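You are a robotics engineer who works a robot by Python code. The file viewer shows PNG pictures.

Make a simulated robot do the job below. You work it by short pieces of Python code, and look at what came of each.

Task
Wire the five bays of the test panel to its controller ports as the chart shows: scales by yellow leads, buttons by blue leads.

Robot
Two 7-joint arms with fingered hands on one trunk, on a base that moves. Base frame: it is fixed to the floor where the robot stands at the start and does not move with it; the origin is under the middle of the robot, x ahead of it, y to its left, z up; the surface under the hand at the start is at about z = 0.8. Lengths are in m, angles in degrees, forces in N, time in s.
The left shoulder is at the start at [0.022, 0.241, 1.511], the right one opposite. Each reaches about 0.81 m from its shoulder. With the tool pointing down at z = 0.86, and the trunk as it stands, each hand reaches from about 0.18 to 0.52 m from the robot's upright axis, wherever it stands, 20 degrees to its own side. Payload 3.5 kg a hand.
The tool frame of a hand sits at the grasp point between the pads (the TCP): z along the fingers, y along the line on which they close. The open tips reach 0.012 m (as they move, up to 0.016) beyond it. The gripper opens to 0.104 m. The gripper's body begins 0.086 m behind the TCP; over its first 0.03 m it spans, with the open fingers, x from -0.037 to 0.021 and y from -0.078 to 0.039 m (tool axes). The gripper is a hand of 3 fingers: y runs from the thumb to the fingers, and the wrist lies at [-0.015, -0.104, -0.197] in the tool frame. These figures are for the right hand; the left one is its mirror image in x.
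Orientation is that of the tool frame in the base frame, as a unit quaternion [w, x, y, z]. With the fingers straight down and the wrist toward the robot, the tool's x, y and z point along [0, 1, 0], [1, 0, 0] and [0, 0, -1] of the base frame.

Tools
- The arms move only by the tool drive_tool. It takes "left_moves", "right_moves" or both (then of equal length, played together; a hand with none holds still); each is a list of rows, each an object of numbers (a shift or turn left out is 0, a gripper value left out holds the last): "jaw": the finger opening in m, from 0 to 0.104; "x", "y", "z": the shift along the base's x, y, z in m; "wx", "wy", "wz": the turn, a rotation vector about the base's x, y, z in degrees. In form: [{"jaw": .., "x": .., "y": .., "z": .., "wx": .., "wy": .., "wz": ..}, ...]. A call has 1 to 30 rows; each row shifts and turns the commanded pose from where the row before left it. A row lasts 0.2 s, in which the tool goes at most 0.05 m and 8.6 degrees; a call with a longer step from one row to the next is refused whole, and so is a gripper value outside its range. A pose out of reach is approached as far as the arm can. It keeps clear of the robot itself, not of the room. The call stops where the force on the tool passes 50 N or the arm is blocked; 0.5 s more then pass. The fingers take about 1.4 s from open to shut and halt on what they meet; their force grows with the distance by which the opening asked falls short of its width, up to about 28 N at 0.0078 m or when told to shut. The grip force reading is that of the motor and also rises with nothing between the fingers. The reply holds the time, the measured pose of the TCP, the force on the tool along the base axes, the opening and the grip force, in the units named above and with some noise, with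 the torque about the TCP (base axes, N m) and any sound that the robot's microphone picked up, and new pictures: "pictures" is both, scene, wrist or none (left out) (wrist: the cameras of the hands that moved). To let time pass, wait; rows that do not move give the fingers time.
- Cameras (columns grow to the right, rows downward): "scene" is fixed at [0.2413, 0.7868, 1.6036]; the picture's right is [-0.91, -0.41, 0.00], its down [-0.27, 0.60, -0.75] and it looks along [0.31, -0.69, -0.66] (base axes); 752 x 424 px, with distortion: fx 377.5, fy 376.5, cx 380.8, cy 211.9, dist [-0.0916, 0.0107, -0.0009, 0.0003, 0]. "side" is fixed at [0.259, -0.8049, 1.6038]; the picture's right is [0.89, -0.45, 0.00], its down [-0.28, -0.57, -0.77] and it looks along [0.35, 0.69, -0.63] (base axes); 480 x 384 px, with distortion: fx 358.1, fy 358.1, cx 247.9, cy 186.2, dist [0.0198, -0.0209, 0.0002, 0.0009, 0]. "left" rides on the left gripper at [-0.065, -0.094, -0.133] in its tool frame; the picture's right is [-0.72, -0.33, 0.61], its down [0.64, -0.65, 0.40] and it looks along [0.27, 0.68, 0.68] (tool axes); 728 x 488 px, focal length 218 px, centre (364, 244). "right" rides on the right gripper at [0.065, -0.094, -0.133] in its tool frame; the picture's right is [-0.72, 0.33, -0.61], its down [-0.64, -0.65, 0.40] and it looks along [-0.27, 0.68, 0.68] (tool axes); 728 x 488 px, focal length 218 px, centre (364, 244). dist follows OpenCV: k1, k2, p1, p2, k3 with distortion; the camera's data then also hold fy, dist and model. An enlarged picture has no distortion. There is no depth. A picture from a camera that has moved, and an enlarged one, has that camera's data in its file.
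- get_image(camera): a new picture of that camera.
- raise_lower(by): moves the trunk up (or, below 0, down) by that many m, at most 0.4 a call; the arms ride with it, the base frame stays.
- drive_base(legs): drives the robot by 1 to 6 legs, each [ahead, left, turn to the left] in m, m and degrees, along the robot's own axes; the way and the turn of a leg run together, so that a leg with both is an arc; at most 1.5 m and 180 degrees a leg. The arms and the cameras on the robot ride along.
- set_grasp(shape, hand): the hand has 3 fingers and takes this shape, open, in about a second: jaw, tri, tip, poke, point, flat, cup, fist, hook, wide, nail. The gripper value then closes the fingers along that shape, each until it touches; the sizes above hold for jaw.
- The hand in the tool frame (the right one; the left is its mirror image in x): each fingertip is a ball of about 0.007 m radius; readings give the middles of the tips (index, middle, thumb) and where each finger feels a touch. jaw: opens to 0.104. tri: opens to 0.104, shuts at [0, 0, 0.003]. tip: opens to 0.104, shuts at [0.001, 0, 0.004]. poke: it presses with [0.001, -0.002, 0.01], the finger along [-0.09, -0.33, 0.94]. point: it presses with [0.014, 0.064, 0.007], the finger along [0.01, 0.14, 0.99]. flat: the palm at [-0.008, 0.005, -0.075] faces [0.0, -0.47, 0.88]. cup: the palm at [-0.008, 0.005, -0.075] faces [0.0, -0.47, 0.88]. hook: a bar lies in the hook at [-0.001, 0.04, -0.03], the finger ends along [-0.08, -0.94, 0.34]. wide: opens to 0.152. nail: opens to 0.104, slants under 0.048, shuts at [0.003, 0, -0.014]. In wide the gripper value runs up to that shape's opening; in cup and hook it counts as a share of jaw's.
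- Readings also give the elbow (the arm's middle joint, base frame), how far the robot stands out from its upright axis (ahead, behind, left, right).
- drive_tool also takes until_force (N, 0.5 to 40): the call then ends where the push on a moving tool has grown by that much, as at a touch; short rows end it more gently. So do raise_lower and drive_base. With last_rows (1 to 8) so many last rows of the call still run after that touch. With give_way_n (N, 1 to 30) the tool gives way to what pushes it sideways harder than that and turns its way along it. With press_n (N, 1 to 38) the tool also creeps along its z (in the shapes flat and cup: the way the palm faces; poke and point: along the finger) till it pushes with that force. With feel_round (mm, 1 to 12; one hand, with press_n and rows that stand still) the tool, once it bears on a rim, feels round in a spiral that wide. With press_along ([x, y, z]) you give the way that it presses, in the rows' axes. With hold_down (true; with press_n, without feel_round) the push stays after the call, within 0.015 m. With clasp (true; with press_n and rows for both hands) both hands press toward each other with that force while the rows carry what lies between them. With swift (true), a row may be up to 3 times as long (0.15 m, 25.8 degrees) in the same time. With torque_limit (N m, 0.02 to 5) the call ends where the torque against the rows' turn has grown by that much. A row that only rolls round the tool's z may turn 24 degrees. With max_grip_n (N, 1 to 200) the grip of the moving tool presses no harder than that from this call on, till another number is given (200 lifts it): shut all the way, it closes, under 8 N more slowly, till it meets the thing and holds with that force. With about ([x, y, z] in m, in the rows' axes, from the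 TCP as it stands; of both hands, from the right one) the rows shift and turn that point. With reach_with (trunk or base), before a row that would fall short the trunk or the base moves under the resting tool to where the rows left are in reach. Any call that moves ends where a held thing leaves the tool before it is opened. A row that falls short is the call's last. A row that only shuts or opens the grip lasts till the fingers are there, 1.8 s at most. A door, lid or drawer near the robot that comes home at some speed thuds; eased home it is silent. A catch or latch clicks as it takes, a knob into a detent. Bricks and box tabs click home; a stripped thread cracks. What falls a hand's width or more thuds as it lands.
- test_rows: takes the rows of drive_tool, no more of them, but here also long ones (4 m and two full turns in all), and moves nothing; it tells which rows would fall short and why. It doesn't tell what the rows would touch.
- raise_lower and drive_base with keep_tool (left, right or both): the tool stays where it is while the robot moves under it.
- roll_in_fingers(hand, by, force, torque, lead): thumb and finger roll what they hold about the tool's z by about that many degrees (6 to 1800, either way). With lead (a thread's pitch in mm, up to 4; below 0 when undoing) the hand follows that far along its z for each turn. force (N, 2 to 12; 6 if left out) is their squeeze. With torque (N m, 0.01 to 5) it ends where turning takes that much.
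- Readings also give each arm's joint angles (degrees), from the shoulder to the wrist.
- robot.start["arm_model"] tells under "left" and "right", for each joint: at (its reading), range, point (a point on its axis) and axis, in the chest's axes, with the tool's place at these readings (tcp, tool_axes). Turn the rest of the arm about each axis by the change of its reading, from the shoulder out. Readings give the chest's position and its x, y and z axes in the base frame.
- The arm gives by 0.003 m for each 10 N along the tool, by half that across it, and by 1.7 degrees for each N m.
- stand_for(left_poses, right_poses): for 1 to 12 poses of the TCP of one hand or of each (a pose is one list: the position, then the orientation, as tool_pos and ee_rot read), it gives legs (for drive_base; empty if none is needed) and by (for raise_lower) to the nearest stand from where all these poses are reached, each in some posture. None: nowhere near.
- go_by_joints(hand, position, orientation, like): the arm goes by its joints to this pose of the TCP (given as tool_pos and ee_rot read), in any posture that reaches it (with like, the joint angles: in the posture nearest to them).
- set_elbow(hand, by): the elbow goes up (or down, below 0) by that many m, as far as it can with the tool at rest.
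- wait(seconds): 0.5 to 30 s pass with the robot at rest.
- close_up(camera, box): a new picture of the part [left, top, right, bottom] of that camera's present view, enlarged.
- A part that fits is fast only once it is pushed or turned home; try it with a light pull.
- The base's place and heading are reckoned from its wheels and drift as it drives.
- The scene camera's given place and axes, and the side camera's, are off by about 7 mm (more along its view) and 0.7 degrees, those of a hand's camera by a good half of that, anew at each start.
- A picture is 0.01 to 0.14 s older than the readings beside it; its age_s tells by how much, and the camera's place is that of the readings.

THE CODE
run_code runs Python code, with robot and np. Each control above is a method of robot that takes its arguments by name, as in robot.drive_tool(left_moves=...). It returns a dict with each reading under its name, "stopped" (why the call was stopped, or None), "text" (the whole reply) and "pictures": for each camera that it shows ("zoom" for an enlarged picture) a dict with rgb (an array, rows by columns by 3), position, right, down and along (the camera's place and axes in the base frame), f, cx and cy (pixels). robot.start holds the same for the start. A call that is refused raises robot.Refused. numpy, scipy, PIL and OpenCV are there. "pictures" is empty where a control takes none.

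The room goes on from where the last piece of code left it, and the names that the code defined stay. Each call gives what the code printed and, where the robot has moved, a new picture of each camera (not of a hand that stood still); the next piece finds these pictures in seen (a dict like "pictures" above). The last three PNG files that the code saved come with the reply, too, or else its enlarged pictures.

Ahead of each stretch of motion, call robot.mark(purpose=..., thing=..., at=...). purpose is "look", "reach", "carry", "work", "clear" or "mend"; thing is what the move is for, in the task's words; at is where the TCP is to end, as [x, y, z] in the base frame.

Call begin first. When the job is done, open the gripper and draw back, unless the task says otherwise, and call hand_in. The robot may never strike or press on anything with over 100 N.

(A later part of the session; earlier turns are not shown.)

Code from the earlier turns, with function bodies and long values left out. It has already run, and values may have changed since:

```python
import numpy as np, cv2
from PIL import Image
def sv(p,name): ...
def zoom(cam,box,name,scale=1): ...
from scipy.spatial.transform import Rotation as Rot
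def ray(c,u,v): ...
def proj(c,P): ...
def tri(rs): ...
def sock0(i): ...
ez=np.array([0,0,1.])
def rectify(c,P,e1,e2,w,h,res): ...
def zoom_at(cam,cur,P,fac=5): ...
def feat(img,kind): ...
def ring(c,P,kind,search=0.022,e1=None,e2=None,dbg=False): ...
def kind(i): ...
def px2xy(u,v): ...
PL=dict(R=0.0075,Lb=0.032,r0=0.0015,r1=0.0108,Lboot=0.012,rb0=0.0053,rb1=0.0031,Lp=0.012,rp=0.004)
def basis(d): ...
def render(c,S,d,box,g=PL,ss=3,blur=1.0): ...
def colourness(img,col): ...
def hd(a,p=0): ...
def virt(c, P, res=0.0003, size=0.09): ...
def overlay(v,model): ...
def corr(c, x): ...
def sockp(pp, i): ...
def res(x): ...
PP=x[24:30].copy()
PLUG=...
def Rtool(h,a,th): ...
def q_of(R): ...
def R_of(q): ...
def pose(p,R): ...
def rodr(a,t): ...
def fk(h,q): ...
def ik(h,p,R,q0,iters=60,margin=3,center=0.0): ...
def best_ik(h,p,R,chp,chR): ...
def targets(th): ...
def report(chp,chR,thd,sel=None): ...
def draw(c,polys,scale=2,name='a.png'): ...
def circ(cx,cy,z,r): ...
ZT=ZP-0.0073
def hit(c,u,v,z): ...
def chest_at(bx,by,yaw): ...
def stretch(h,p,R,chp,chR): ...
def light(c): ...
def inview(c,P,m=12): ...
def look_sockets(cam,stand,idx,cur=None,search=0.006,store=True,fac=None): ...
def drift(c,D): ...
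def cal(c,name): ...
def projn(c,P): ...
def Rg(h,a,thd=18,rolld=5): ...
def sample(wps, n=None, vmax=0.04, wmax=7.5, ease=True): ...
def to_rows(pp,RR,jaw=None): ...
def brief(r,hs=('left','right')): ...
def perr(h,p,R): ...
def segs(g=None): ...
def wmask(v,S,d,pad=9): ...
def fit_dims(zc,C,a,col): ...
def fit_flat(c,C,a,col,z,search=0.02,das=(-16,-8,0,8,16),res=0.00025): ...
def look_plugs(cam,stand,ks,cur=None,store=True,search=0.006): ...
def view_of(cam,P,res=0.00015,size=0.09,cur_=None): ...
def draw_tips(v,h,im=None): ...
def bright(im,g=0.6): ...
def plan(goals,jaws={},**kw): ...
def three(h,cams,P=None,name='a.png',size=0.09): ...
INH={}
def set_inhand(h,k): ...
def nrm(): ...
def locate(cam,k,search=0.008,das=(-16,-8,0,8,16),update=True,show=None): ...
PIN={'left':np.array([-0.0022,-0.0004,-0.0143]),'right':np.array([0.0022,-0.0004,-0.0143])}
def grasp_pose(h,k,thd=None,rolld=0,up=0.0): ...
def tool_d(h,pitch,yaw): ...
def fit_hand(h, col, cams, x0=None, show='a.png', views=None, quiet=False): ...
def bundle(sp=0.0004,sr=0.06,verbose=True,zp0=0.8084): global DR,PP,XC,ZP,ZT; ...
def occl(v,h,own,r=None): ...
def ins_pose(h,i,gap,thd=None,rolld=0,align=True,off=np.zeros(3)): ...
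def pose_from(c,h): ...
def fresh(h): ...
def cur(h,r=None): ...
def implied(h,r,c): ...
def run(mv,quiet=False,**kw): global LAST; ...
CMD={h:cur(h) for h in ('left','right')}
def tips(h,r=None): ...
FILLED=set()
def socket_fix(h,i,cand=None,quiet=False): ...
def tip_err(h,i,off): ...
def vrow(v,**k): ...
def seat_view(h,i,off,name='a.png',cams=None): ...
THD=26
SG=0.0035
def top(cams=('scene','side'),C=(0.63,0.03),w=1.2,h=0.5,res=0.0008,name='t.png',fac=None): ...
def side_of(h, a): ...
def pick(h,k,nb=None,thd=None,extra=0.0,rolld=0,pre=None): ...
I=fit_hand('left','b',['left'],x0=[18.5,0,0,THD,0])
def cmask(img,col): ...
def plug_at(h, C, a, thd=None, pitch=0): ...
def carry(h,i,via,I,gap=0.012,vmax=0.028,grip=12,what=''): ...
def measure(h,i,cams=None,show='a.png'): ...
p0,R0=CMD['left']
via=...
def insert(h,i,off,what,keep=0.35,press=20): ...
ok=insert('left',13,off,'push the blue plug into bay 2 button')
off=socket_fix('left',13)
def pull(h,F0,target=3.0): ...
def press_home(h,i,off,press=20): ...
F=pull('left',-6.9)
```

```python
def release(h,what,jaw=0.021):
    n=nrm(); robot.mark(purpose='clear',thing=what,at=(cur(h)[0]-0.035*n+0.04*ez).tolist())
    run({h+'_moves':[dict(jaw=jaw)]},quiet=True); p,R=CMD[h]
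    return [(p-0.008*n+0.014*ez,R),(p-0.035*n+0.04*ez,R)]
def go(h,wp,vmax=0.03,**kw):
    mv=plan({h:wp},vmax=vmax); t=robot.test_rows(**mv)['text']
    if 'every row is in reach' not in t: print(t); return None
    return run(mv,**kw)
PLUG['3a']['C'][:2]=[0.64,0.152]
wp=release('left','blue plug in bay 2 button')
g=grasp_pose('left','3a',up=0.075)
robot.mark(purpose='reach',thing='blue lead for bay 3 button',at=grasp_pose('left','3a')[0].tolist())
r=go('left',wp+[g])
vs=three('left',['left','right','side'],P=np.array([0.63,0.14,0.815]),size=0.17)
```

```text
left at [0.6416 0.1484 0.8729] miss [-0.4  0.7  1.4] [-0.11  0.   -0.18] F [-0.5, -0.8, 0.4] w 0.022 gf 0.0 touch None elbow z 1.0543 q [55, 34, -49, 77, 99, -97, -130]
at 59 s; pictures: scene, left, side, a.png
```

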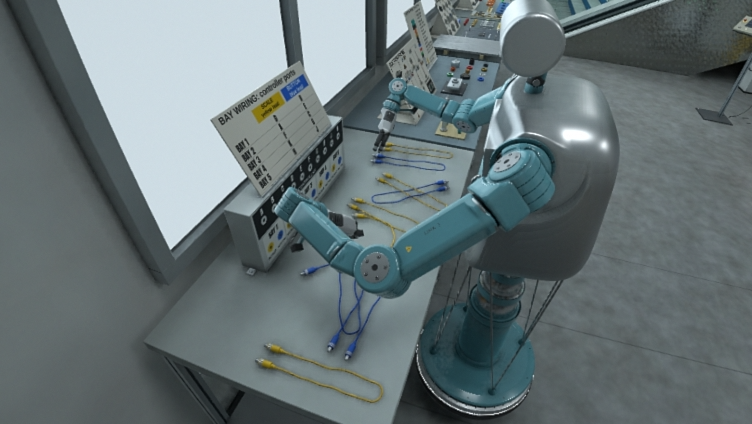

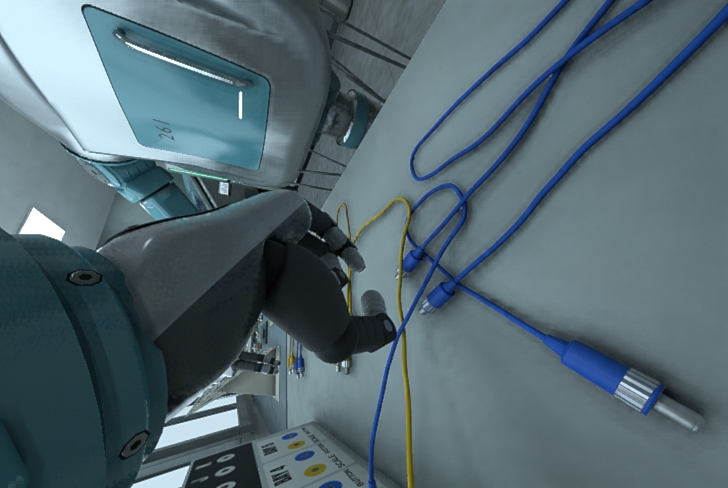

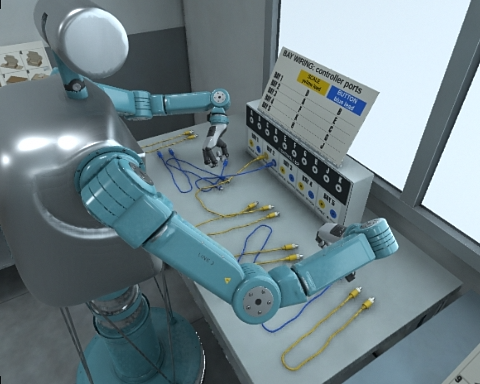

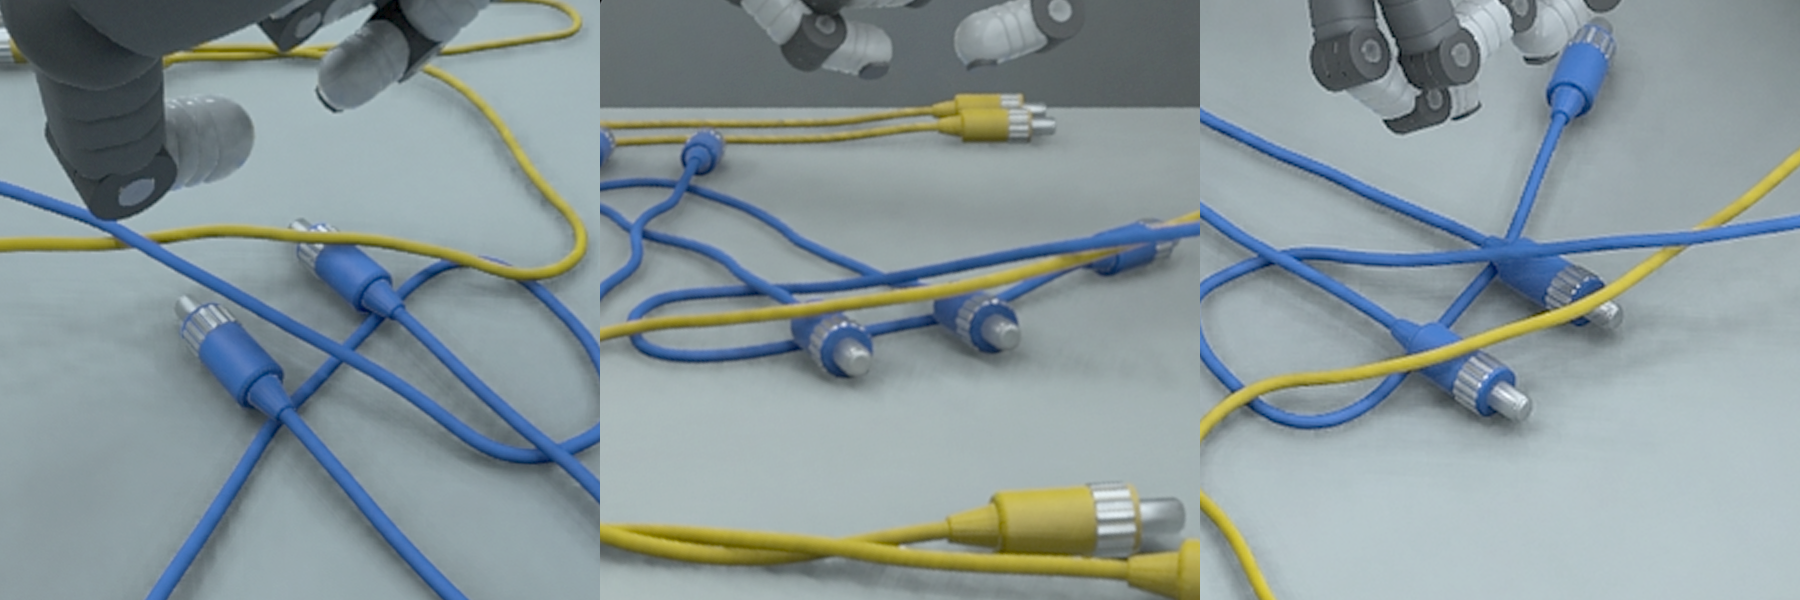

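```python
def carve(V,C,half=0.085,zmax=0.07,step=0.001,need=None,name='c.png',marks=None,scale=5):
    xs=np.arange(C[0]+half,C[0]-half,-step); ys=np.arange(C[1]+half,C[1]-half,-step); zs=np.arange(ZT+0.001,ZT+zmax,step*1.5)
    X,Y=np.meshgrid(xs,ys,indexing='ij'); out=np.full(X.shape+(3,),235,np.uint8); Hh=np.full(X.shape,-1.0); need=need or len(V)
    Ms={col:[cv2.dilate((cmask(v['rgb'],col)>0.5).astype(np.uint8),np.ones((3,3))) for v in V] for col in 'yb'}
    for z in zs:
        P=np.c_[X.ravel(),Y.ravel(),np.full(X.size,z)]; U=[np.round(proj(v,P)-0.5).astype(int) for v in V]
        for col in 'yb':
            cnt=np.zeros(X.size,int)
            for u,m in zip(U,Ms[col]):
                ok=(u[:,0]>=0)&(u[:,1]>=0)&(u[:,0]<m.shape[1])&(u[:,1]<m.shape[0]); cnt[ok]+=m[u[ok,1],u[ok,0]]
            s=(cnt>=need).reshape(X.shape); t=min(1,(z-ZT)/0.05)
            out[s]=(int(150+105*t),int(140+100*t),0) if col=='y' else (int(150*t),int(40+170*t),int(130+125*t)); Hh[s]=z-ZT
    im=cv2.resize(out,None,fx=scale,fy=scale,interpolation=cv2.INTER_NEAREST)
    f=lambda p:(int((ys[0]-p[1])/step*scale),int((xs[0]-p[0])/step*scale))
    for x in np.arange(np.ceil(xs[-1]*50)/50,xs[0],0.02): cv2.line(im,f((x,ys[0])),f((x,ys[-1])),(200,200,200),1); cv2.putText(im,'%.2f'%x,(2,f((x,0))[1]),0,0.4,(0,0,0))
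    for y in np.arange(np.ceil(ys[-1]*50)/50,ys[0],0.02): cv2.line(im,f((xs[0],y)),f((xs[-1],y)),(200,200,200),1); cv2.putText(im,'%.2f'%y,(f((0,y))[0],12),0,0.4,(0,0,0))
    for i in range(5,len(xs),14):
        for j in range(len(ys)):
            if Hh[i,j]>0.017 and (j==0 or Hh[i,j-1]<=0.017): cv2.putText(im,'%d'%(Hh[i,j]*1000),(j*scale-22,i*scale),0,0.4,(200,0,0))
    for P,col in (marks or []): cv2.polylines(im,[np.array([f(p) for p in P],np.int32)],True,col,1)
    Image.fromarray(im).save(name)
def footprint(h,k,u=0.0,a=None,C=None):
    P=PLUG[k]; a=P['a'] if a is None else a; C=P['C'] if C is None else C; f=hd(a); t=side_of(h,a); c=C-SG*f+u*t
    box=lambda t0,t1,f0,f1:[c+t*t0+f*f0,c+t*t1+f*f0,c+t*t1+f*f1,c+t*t0+f*f1]
    return [(box(0.011,0.049,-0.010,0.008),(255,0,0)),(box(-0.011,-0.041,-0.011,0.007),(255,0,0)),(box(-0.020,-0.048,-0.008,0.014),(255,0,255))]
f,im=locate('left','3a'); f,im2=locate('left','3b'); PLUG['2b']['C'][:2]=[0.703,0.255]; PLUG['2b']['a']=np.radians(48); f,im3=locate('side','2b',search=0.015)
Image.fromarray(np.hstack([im,im2,im3])).save('b.png')
V=[view_of(c,np.array([0.63,0.14,0.815]),res=0.0003,size=0.24)[0] for c in ['left','right','side']]
carve(V,(0.63,0.14),marks=footprint('left','3a'))
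```

```text
3a left C [0.6515 0.1507 0.8084] moved [11.5 -1.3] a -65.1 err 0.2
3b left C [0.6124 0.1224 0.8084] moved [ 1.8 -5.4] a -64.2 err 0.25
2b side C [0.6977 0.245  0.8084] moved [ -5.3 -10. ] a 53.4 err 0.12
at 59 s; pictures: b.png, c.png
```

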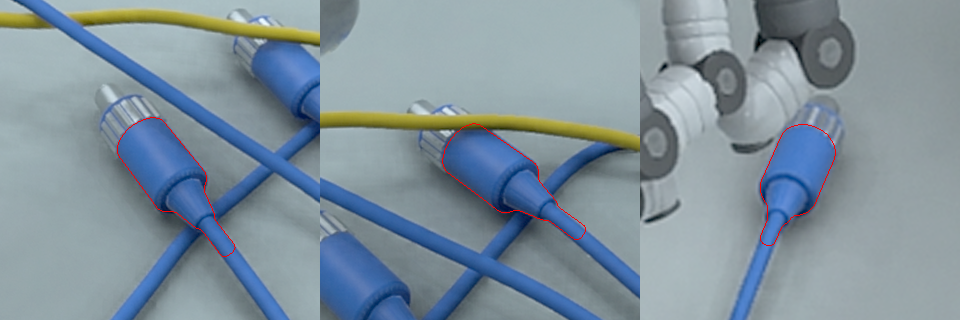

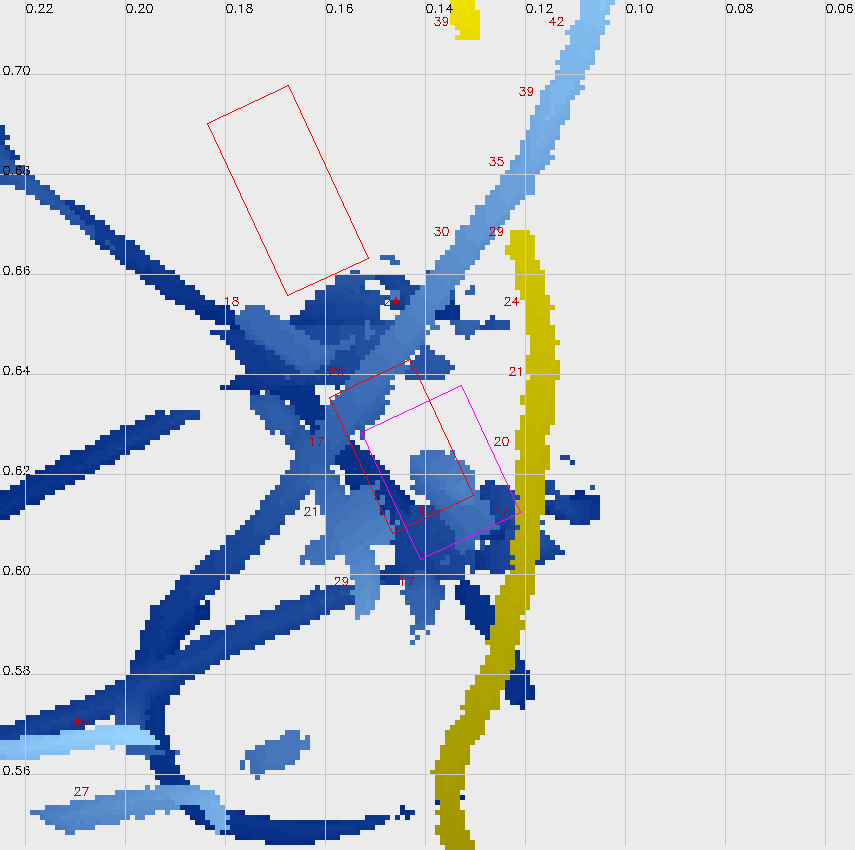

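```python
g0,Rr_=grasp_pose('left','3a'); a=PLUG['3a']['a']; f_=hd(a); t_=side_of('left',a)
W=lambda f,u,h:(g0+(f*f_+u*t_+h*ez)*0.001,Rr_)
robot.mark(purpose='reach',thing='blue lead for bay 3 button, swept out from under another cord',at=W(0,22,0)[0].tolist())
r=go('left',[W(-20,8,28),W(-20,7,12),W(-20,9,4.5),W(-20,18,3.8),W(-20,30,3.8),W(-16,23,4.5)],vmax=0.012)
vs=three('left',['left','right','side'],P=np.array([0.665,0.16,0.815]),size=0.14)
```

```text
left at [0.668  0.1688 0.7999] miss [ 0.7 -1.6 -1.1] [0.04 0.06 0.16] F [0.4, -0.2, -0.2] w 0.02 gf 0.1 touch None elbow z 1.0486 q [58, 24, -53, 49, 92, -98, -153]
at 61 s; pictures: scene, left, side, a.png
```

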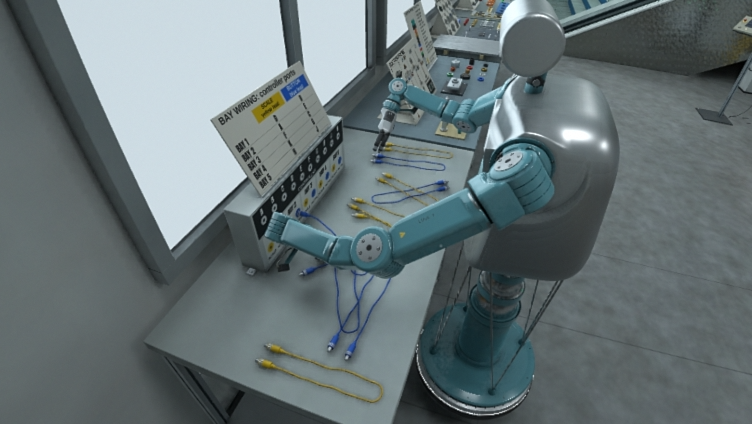

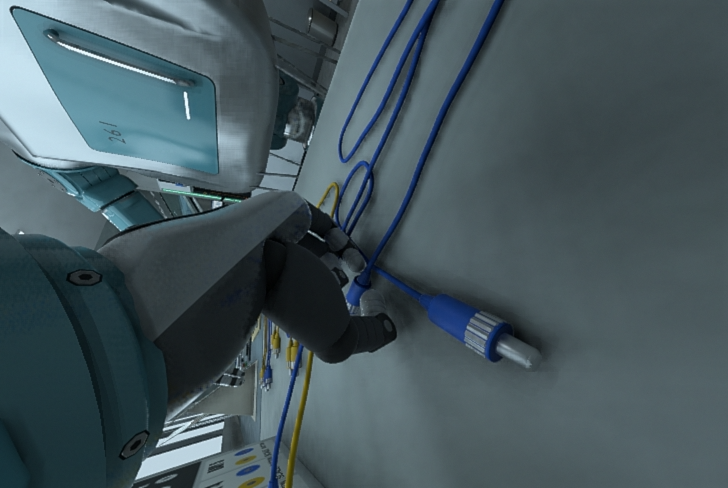

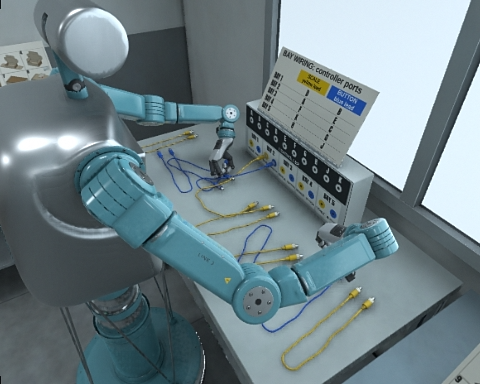

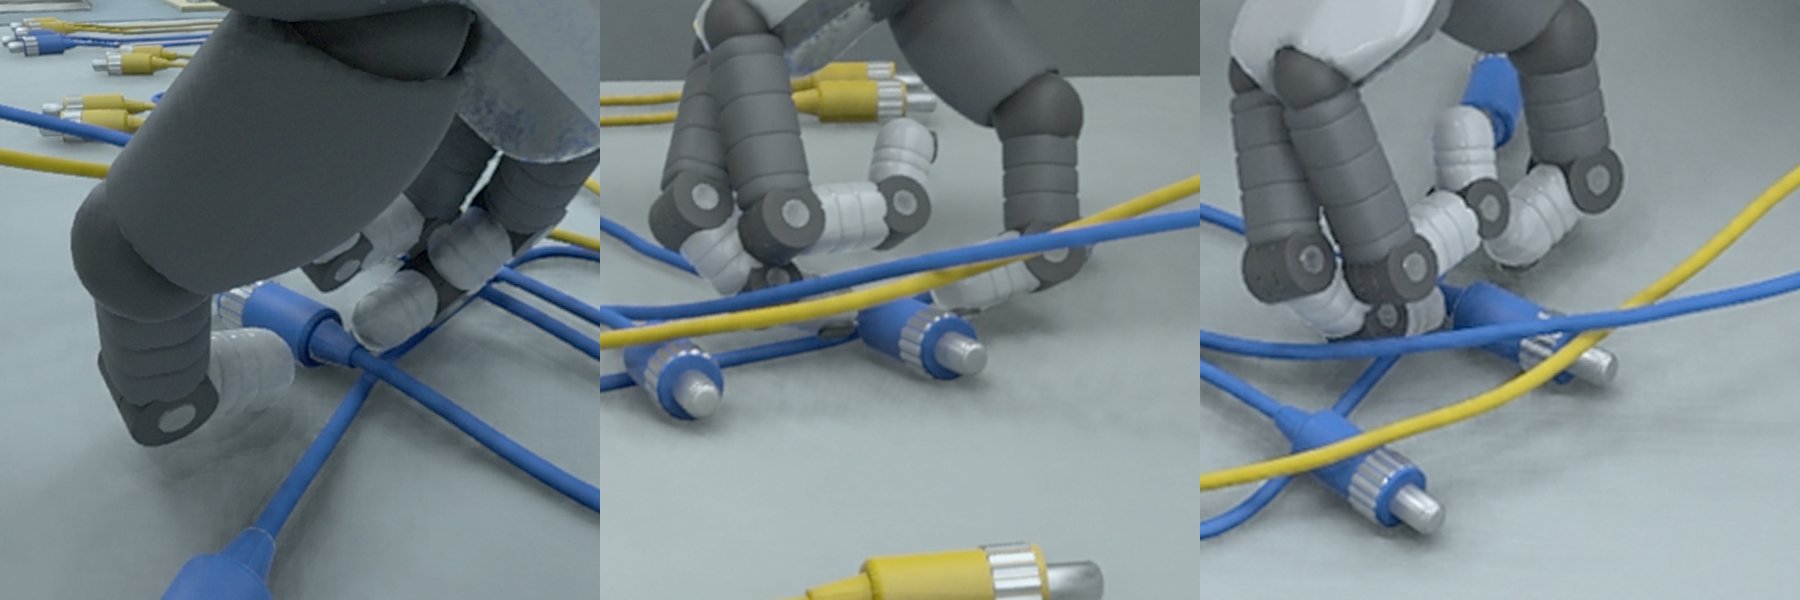

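```python
PLUG['3a']['C']=PLUG['3a']['C']+0.018*t_; PLUG['3a']['a']+=np.radians(6)
f,im=locate('right','3a',update=False); f,im3=locate('side','3a',update=False); f,im2=locate('left','3a')
Image.fromarray(np.hstack([im,im3,im2])).save('b.png')
p,R=cur('left'); c=p+R@PIN['left']; d=PLUG['3a']['C']-SG*hd(PLUG['3a']['a'])-c; print('to go: f',d@f_*1000,'t',d@t_*1000)
```

```text
3a right C [0.6693 0.1523 0.8084] moved [ 1.5 -5.9] a -59.5 err 0.26
3a side C [0.6683 0.1554 0.8084] moved [ 0.4 -2.8] a -58.0 err 0.38
3a left C [0.669  0.1547 0.8084] moved [ 1.1 -3.5] a -59.7 err 0.21
to go: f 17.928822166238678 t -5.793977790383187
at 61 s; pictures: b.png
```

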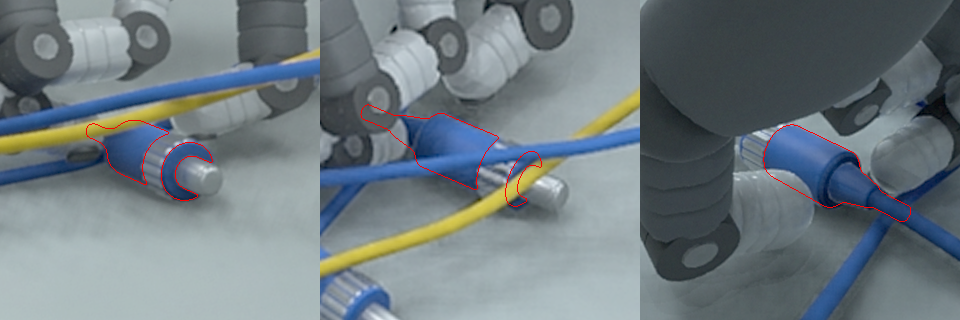

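```python
def close(h):
    r=run({h+'_moves':[{},{},dict(jaw=0.0)]},max_grip_n=6,press_n=3,press_along=[0,0,-1])
    tz=tips(h)[[0,2],2]-ZT; print('tips over table',np.round(tz*1000,1))
    return 0.008<r[h+'_grip_width']<0.0155 and tz.max()<0.0095
SG=0.004
g0,Rr_=grasp_pose('left','3a'); a=PLUG['3a']['a']; f_=hd(a); t_=side_of('left',a)
robot.mark(purpose='reach',thing='blue lead for bay 3 button',at=g0.tolist())
r=go('left',[W(-10,1.5,3.5),W(0,1.5,2)],vmax=0.008)
print(close('left'))
I=fit_hand('left','b',['left'],x0=[18.5,0,0,THD,0],show='b.png')
vs=three('left',['left','right','side'],P=np.array([0.665,0.15,0.815]),size=0.14)
```

```text
left at [0.6704 0.1509 0.798 ] miss [-1.6 -0.7 -0.5] [ 0.18 -0.03 -0.3 ] F [-0.6, 1.0, -0.2] w 0.02 gf 0.0 touch None elbow z 1.044 q [57, 25, -54, 53, 95, -93, -146]
left at [0.6707 0.1512 0.7963] miss [ 0.3  0.3 -1.7] [-0.02 -0.01  0.13] F [-0.36, -0.03, 1.94] w 0.0103 gf 6.6 touch [[-0.0047, 0.0065, -0.0125], None, [-0.0032, -0.0089, -0.0139]] elbow z 1.0459 q [57, 25, -54, 53, 95, -93, -146]
tips over table [6.5 7.9]
True
in hand left ['left'] [17.9   0.09  0.79 24.48 -1.92] sd [0.22 0.2  0.16 0.62 0.7 ] err [0.16] tip [24.4 -1.9 -3.1]
at 64 s; pictures: scene, left, side, b.png, a.png
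```

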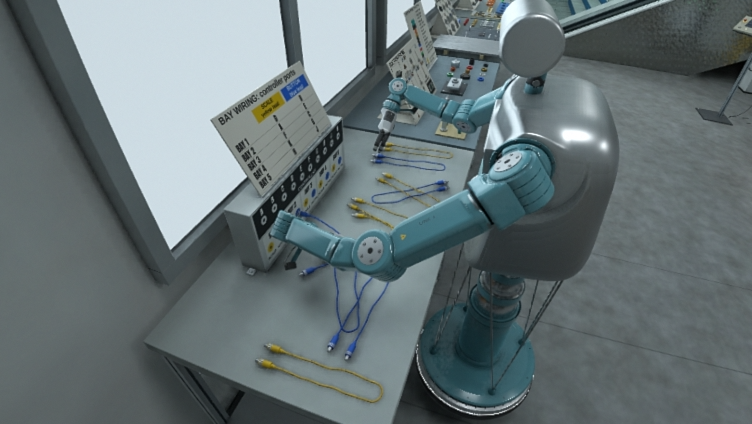

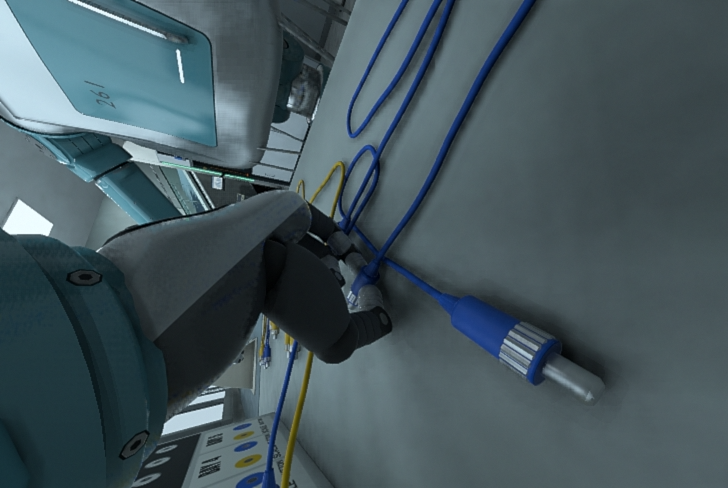

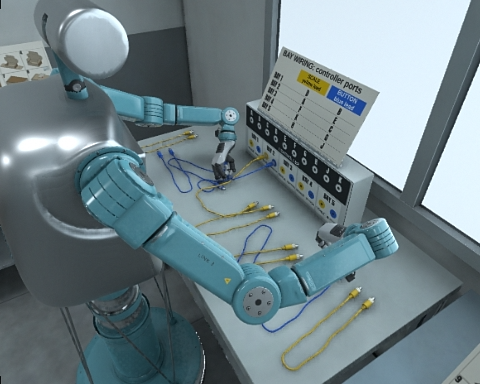

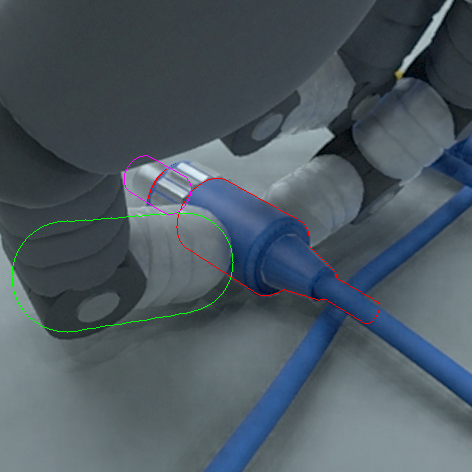

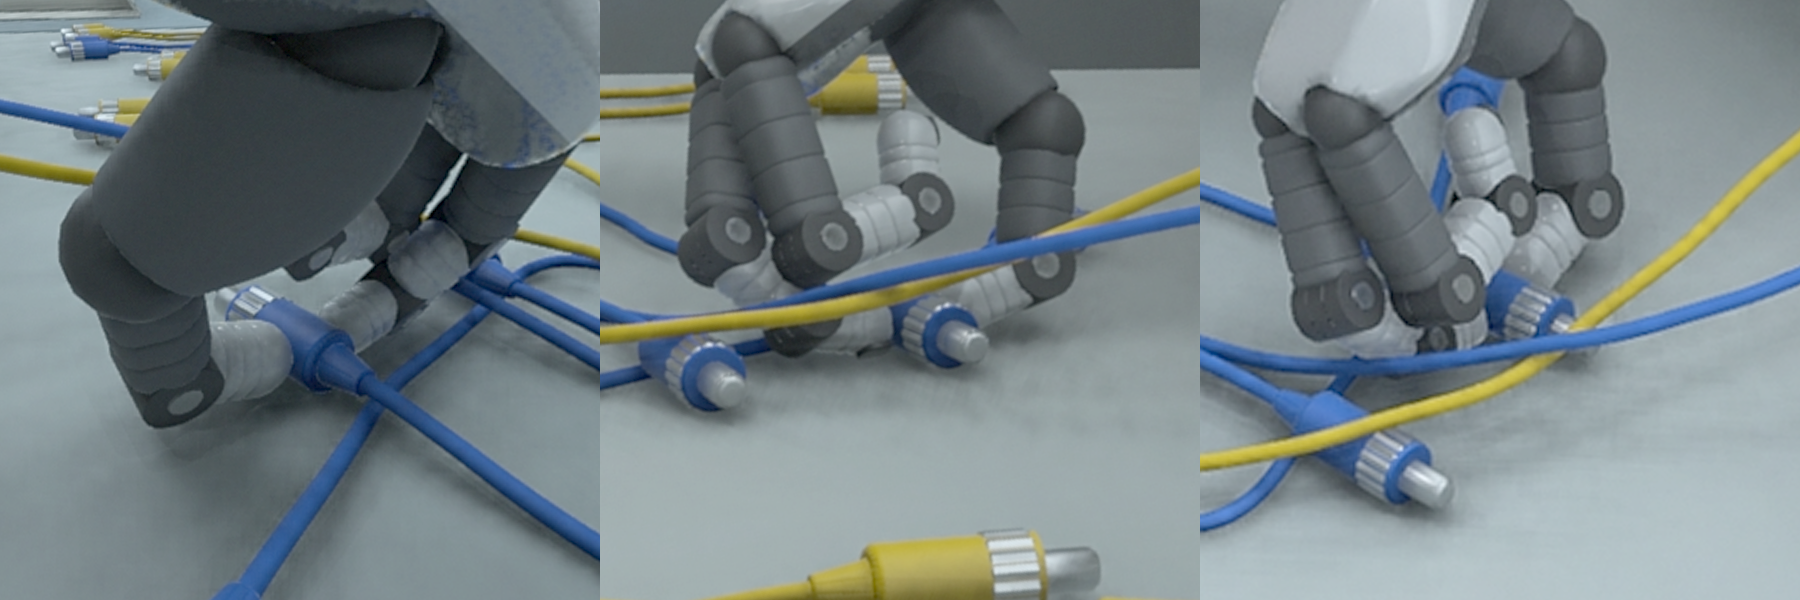

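```python
def insert(h,i,off,what,keep=0.35,press=20):
    n=nrm(); I=INH[h]; p,R=CMD[h]
    d=R@I['d']; w=np.cross(d,n); l=np.cross(ez,n); wl=w@l
    if wl>0: w=w-l*min(keep*wl,np.radians(2.0))
    R2=Rot.from_rotvec(w).as_matrix()@R; tip=I['S']+PL['Lp']*I['d']; S=sockp(PP,i)+off
    g=(S-0.004*n-R2@tip,R2)
    robot.mark(purpose='work',thing=what,at=(g[0]+0.015*n).tolist())
    rows=to_rows(*sample([(p,R),g],vmax=0.004,wmax=2.5,ease=False))+[vrow(0.002*n)]*8
    r=run({h+'_moves':rows},until_force=6,max_grip_n=16); e=tip_err(h,i,off); print(e)
    if e['gap']>-4.5: print('NOT IN THE HOLE'); return False
    return press_home(h,i,off,press)
def expect(I,dp=-3.5,dz=-1.3):
    # the cord's weight tips the plug a little once it is lifted
    h=I['h']; J=dict(I); d0=I['d']; x=I['x'].copy(); c=I['S']-d0*x[0]*0.001; x[3]+=dp; x[2]+=dz
    d=tool_d(h,np.radians(x[3]),np.radians(x[4])); J.update(x=x,d=d,S=c+d*x[0]*0.001+np.array([0,0,-dz*0.001])); return J
I['h']='left'
p0,R0=CMD['left']
via=[(p0-0.014*f_+0.018*ez,R0),(p0-0.014*f_+0.055*ez,R0),plug_at('left',[0.70,0.09,0.893],np.radians(-35)),plug_at('left',[0.745,0.01,0.882],np.radians(-3))]
r=carry('left',15,via,expect(I),what='blue lead to bay 3 button socket',grip=14)
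if r: off=measure('left',15)
```

```text
left at [ 0.7986 -0.0114  0.8466] miss [-0.  -0.1 -2. ] [-0.15  0.03  0.15] F [0.6, 1.1, 0.3] w 0.0082 gf 6.4 touch [[-0.0032, 0.0054, -0.0106], None, [-0.0032, -0.0092, -0.013]] elbow z 1.0479 q [60, 7, -53, 57, 67, -56, -68]
in hand left ['left'] [18.54 -0.15 -0.57 18.39 -2.5 ] sd [0.23 0.19 0.23 0.59 0.72] err [0.169] tip [25.6 -2.1 -4.4]
rings [('K', [-0.1, 1.1, -0.9]), ('y3', [-0.0, 0.3, -0.6])] -> socket offset [ 0.22  0.27 -0.78] rms 0.38
{'gap': np.float64(12.2), 'left': np.float64(-0.1), 'up': np.float64(-0.0), 'yaw': np.float64(0.7), 'pitch': np.float64(2.5)}
at 68 s; pictures: scene, left, side, a.png
```

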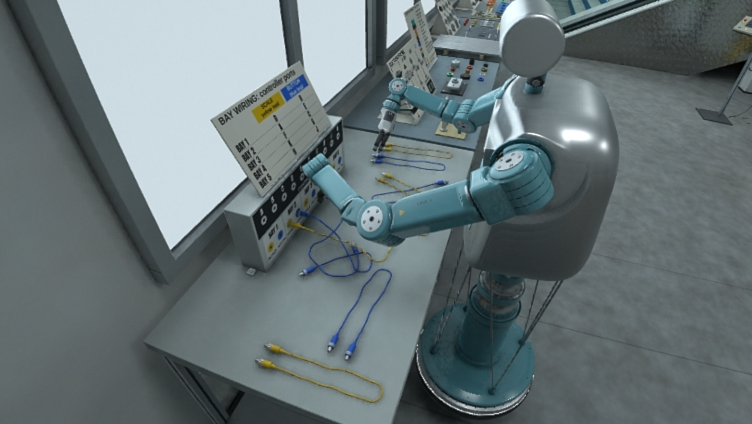

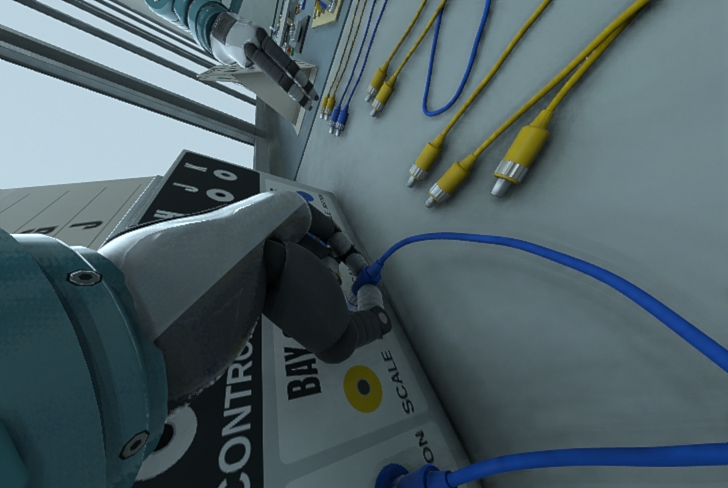

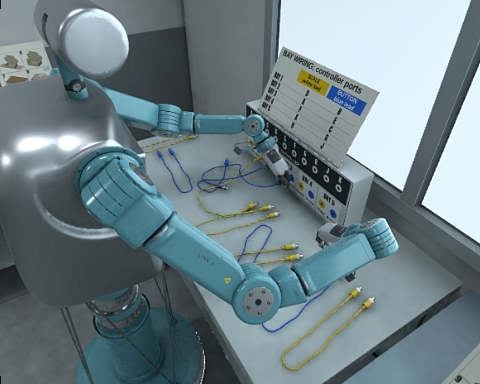

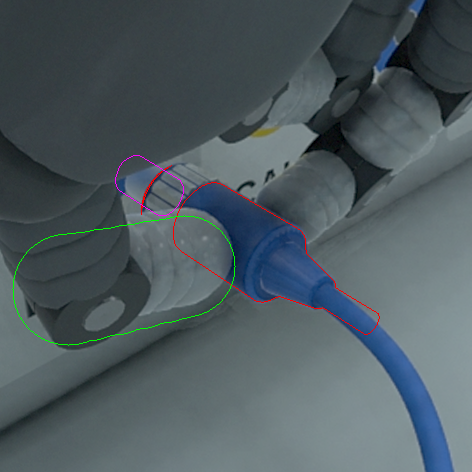

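```python
ok=insert('left',15,off,'push the blue plug into bay 3 button',keep=0.7); print(ok)
seat_view('left',15,socket_fix('left',15),cams=['left','side'])
top(C=(0.63,0.1),w=0.8,res=0.0006)
```

```text
left at [ 0.8178 -0.0081  0.8469] miss [-4.6  0.9 -0.1] [ 0.45 -0.23  0.13] F [0.2, 2.2, 1.6] w 0.0078 gf 16.2 touch [[-0.0064, 0.0056, -0.0126], None, [-0.0032, -0.009, -0.0119]] elbow z 1.0622 q [64, 3, -51, 45, 70, -56, -76]
  > stopped in row 11 (left hand): the force on the tool changed by as much as was asked; the commanded pose now lies on the row's line, as far along as the tool got
{'gap': np.float64(-7.4), 'left': np.float64(1.3), 'up': np.float64(0.0), 'yaw': np.float64(0.1), 'pitch': np.float64(2.1)}
left at [ 0.8216 -0.011   0.8452] miss [ 3.7 -2.8 -1.7] [-0.15  0.55 -0.5 ] F [-15.01, -0.95, -0.12] w 0.0077 gf 24.3 touch [[-0.0027, 0.0055, -0.0108], None, [-0.0044, -0.008, -0.0118]] elbow z 1.0717 q [65, 0, -50, 40, 72, -57, -80]
[-19.0, -3.1, 0.6] [0.03, -0.17, -0.05] {'gap': np.float64(-11.0), 'left': np.float64(-2.0), 'up': np.float64(-1.9), 'yaw': np.float64(-0.4), 'pitch': np.float64(1.5)}
NO SNAP
False
rings [('J', [-0.1, 1.1, -0.4]), ('K', [-0.1, 1.4, -0.4]), ('y3', [0.0, -0.0, -0.1]), ('b5', [-0.1, 1.3, 0.1])] -> socket offset [ 0.41 -0.13 -0.4 ] rms 0.28
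at 72 s; pictures: scene, left, side, a.png, t.png
```

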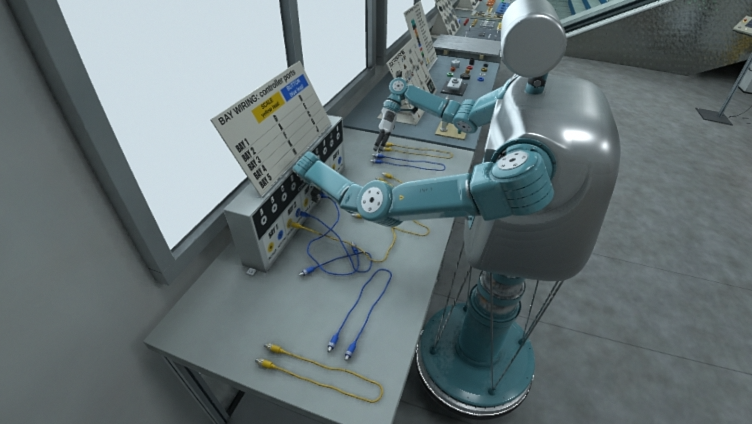

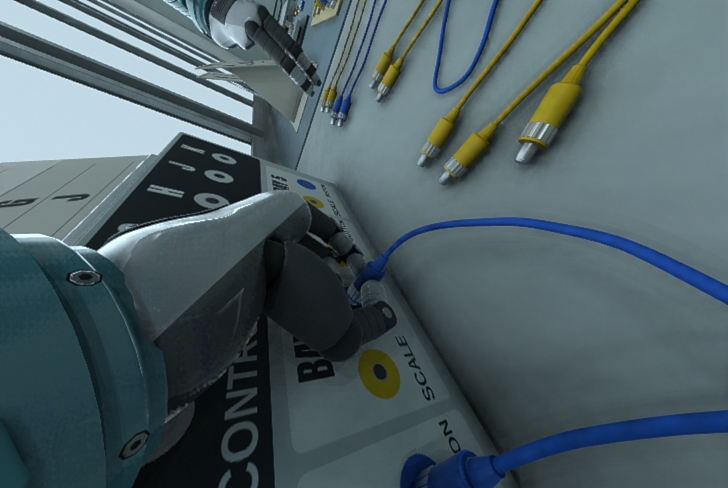

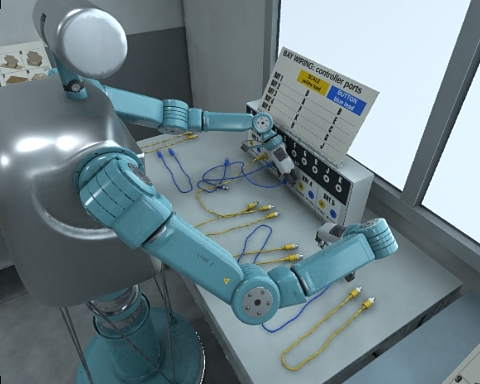

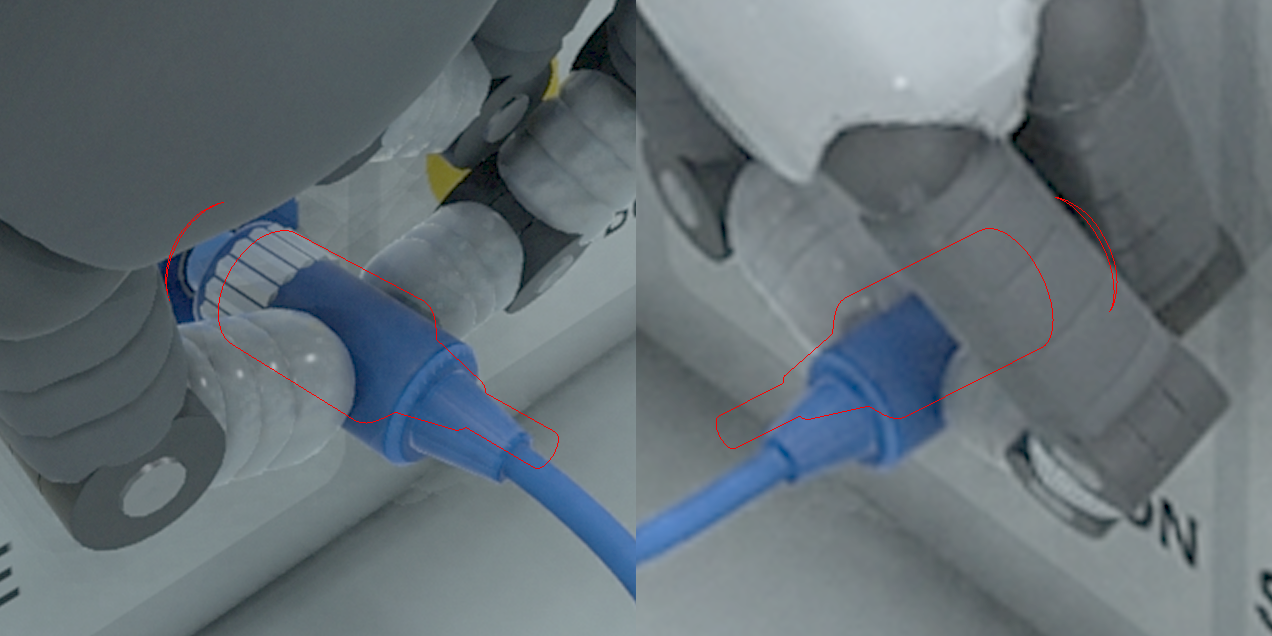

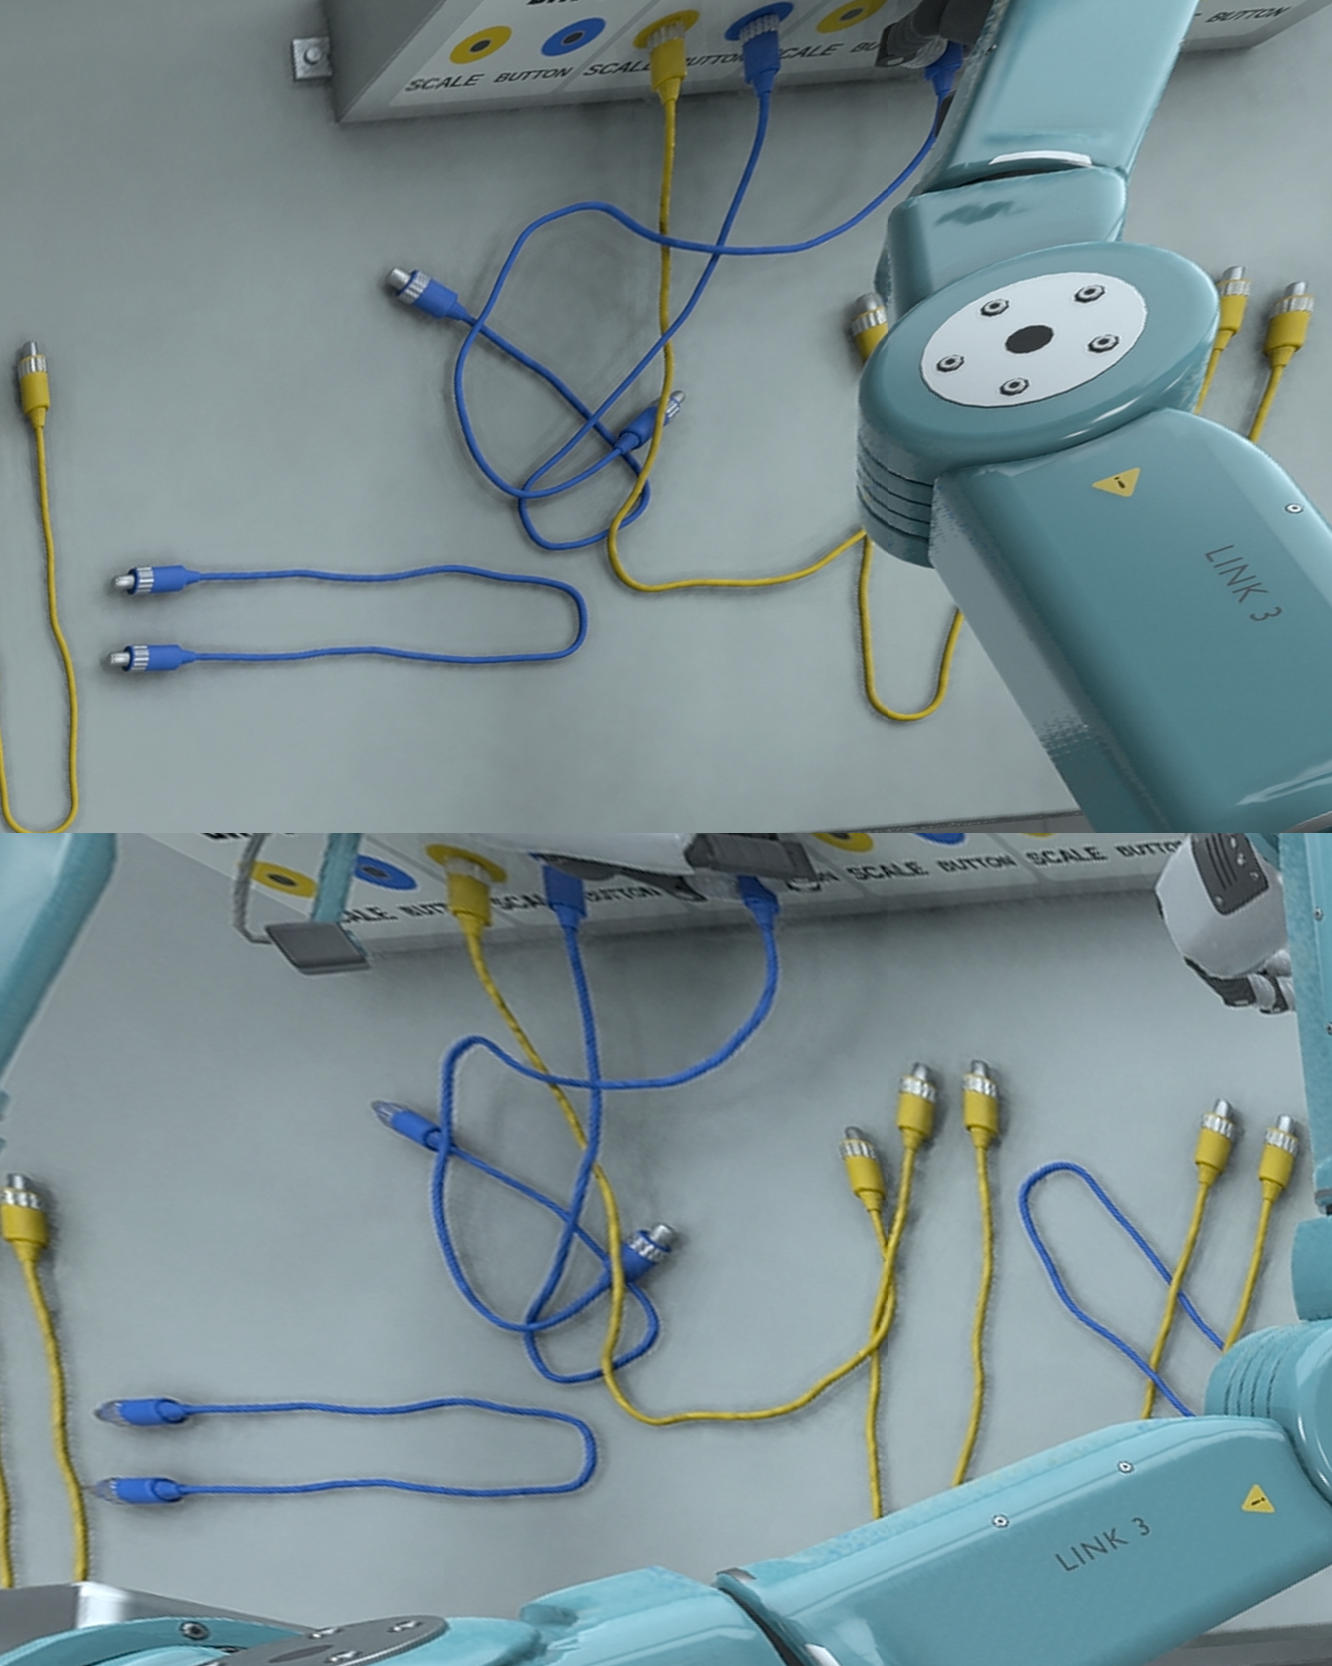

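```python
n=nrm(); l=np.cross(ez,n)
robot.mark(purpose='work',thing='straighten and press home the blue plug in bay 3 button',at=(cur('left')[0]+0.004*n+0.004*ez).tolist())
r=run({'left_moves':[vrow(0.0013*ez+0.0006*l)]*3+[{}]*4},press_n=18,press_along=n.tolist()); print(r['left_force'],r['left_ft_torque'],tip_err('left',15,off))
seat_view('left',15,socket_fix('left',15),cams=['left','side'])
```

```text
left at [ 0.826  -0.0099  0.8476] miss [ 4.6 -0.7 -1.5] [-0.08  0.27 -0.11] F [-12.1, -4.02, -3.91] w 0.007 gf 24.8 touch [[-0.0021, 0.0057, -0.01], None, [-0.0047, -0.0082, -0.0117]] elbow z 1.0785 q [67, 0, -50, 37, 72, -57, -82]
  > heard: snap
[-16.3, -3.8, -3.7] [0.06, -0.09, -0.08] {'gap': np.float64(-15.6), 'left': np.float64(-1.4), 'up': np.float64(0.4), 'yaw': np.float64(-0.5), 'pitch': np.float64(1.2)}
rings [('J', [-0.1, 1.0, -0.5]), ('K', [-0.1, 1.3, -0.4]), ('y3', [0.0, -0.3, -0.5]), ('y5', [-0.0, 0.6, -0.1]), ('b5', [-0.1, 0.9, 0.0])] -> socket offset [ 0.31 -0.37 -0.59] rms 0.43
at 74 s; pictures: scene, left, side, a.png
```

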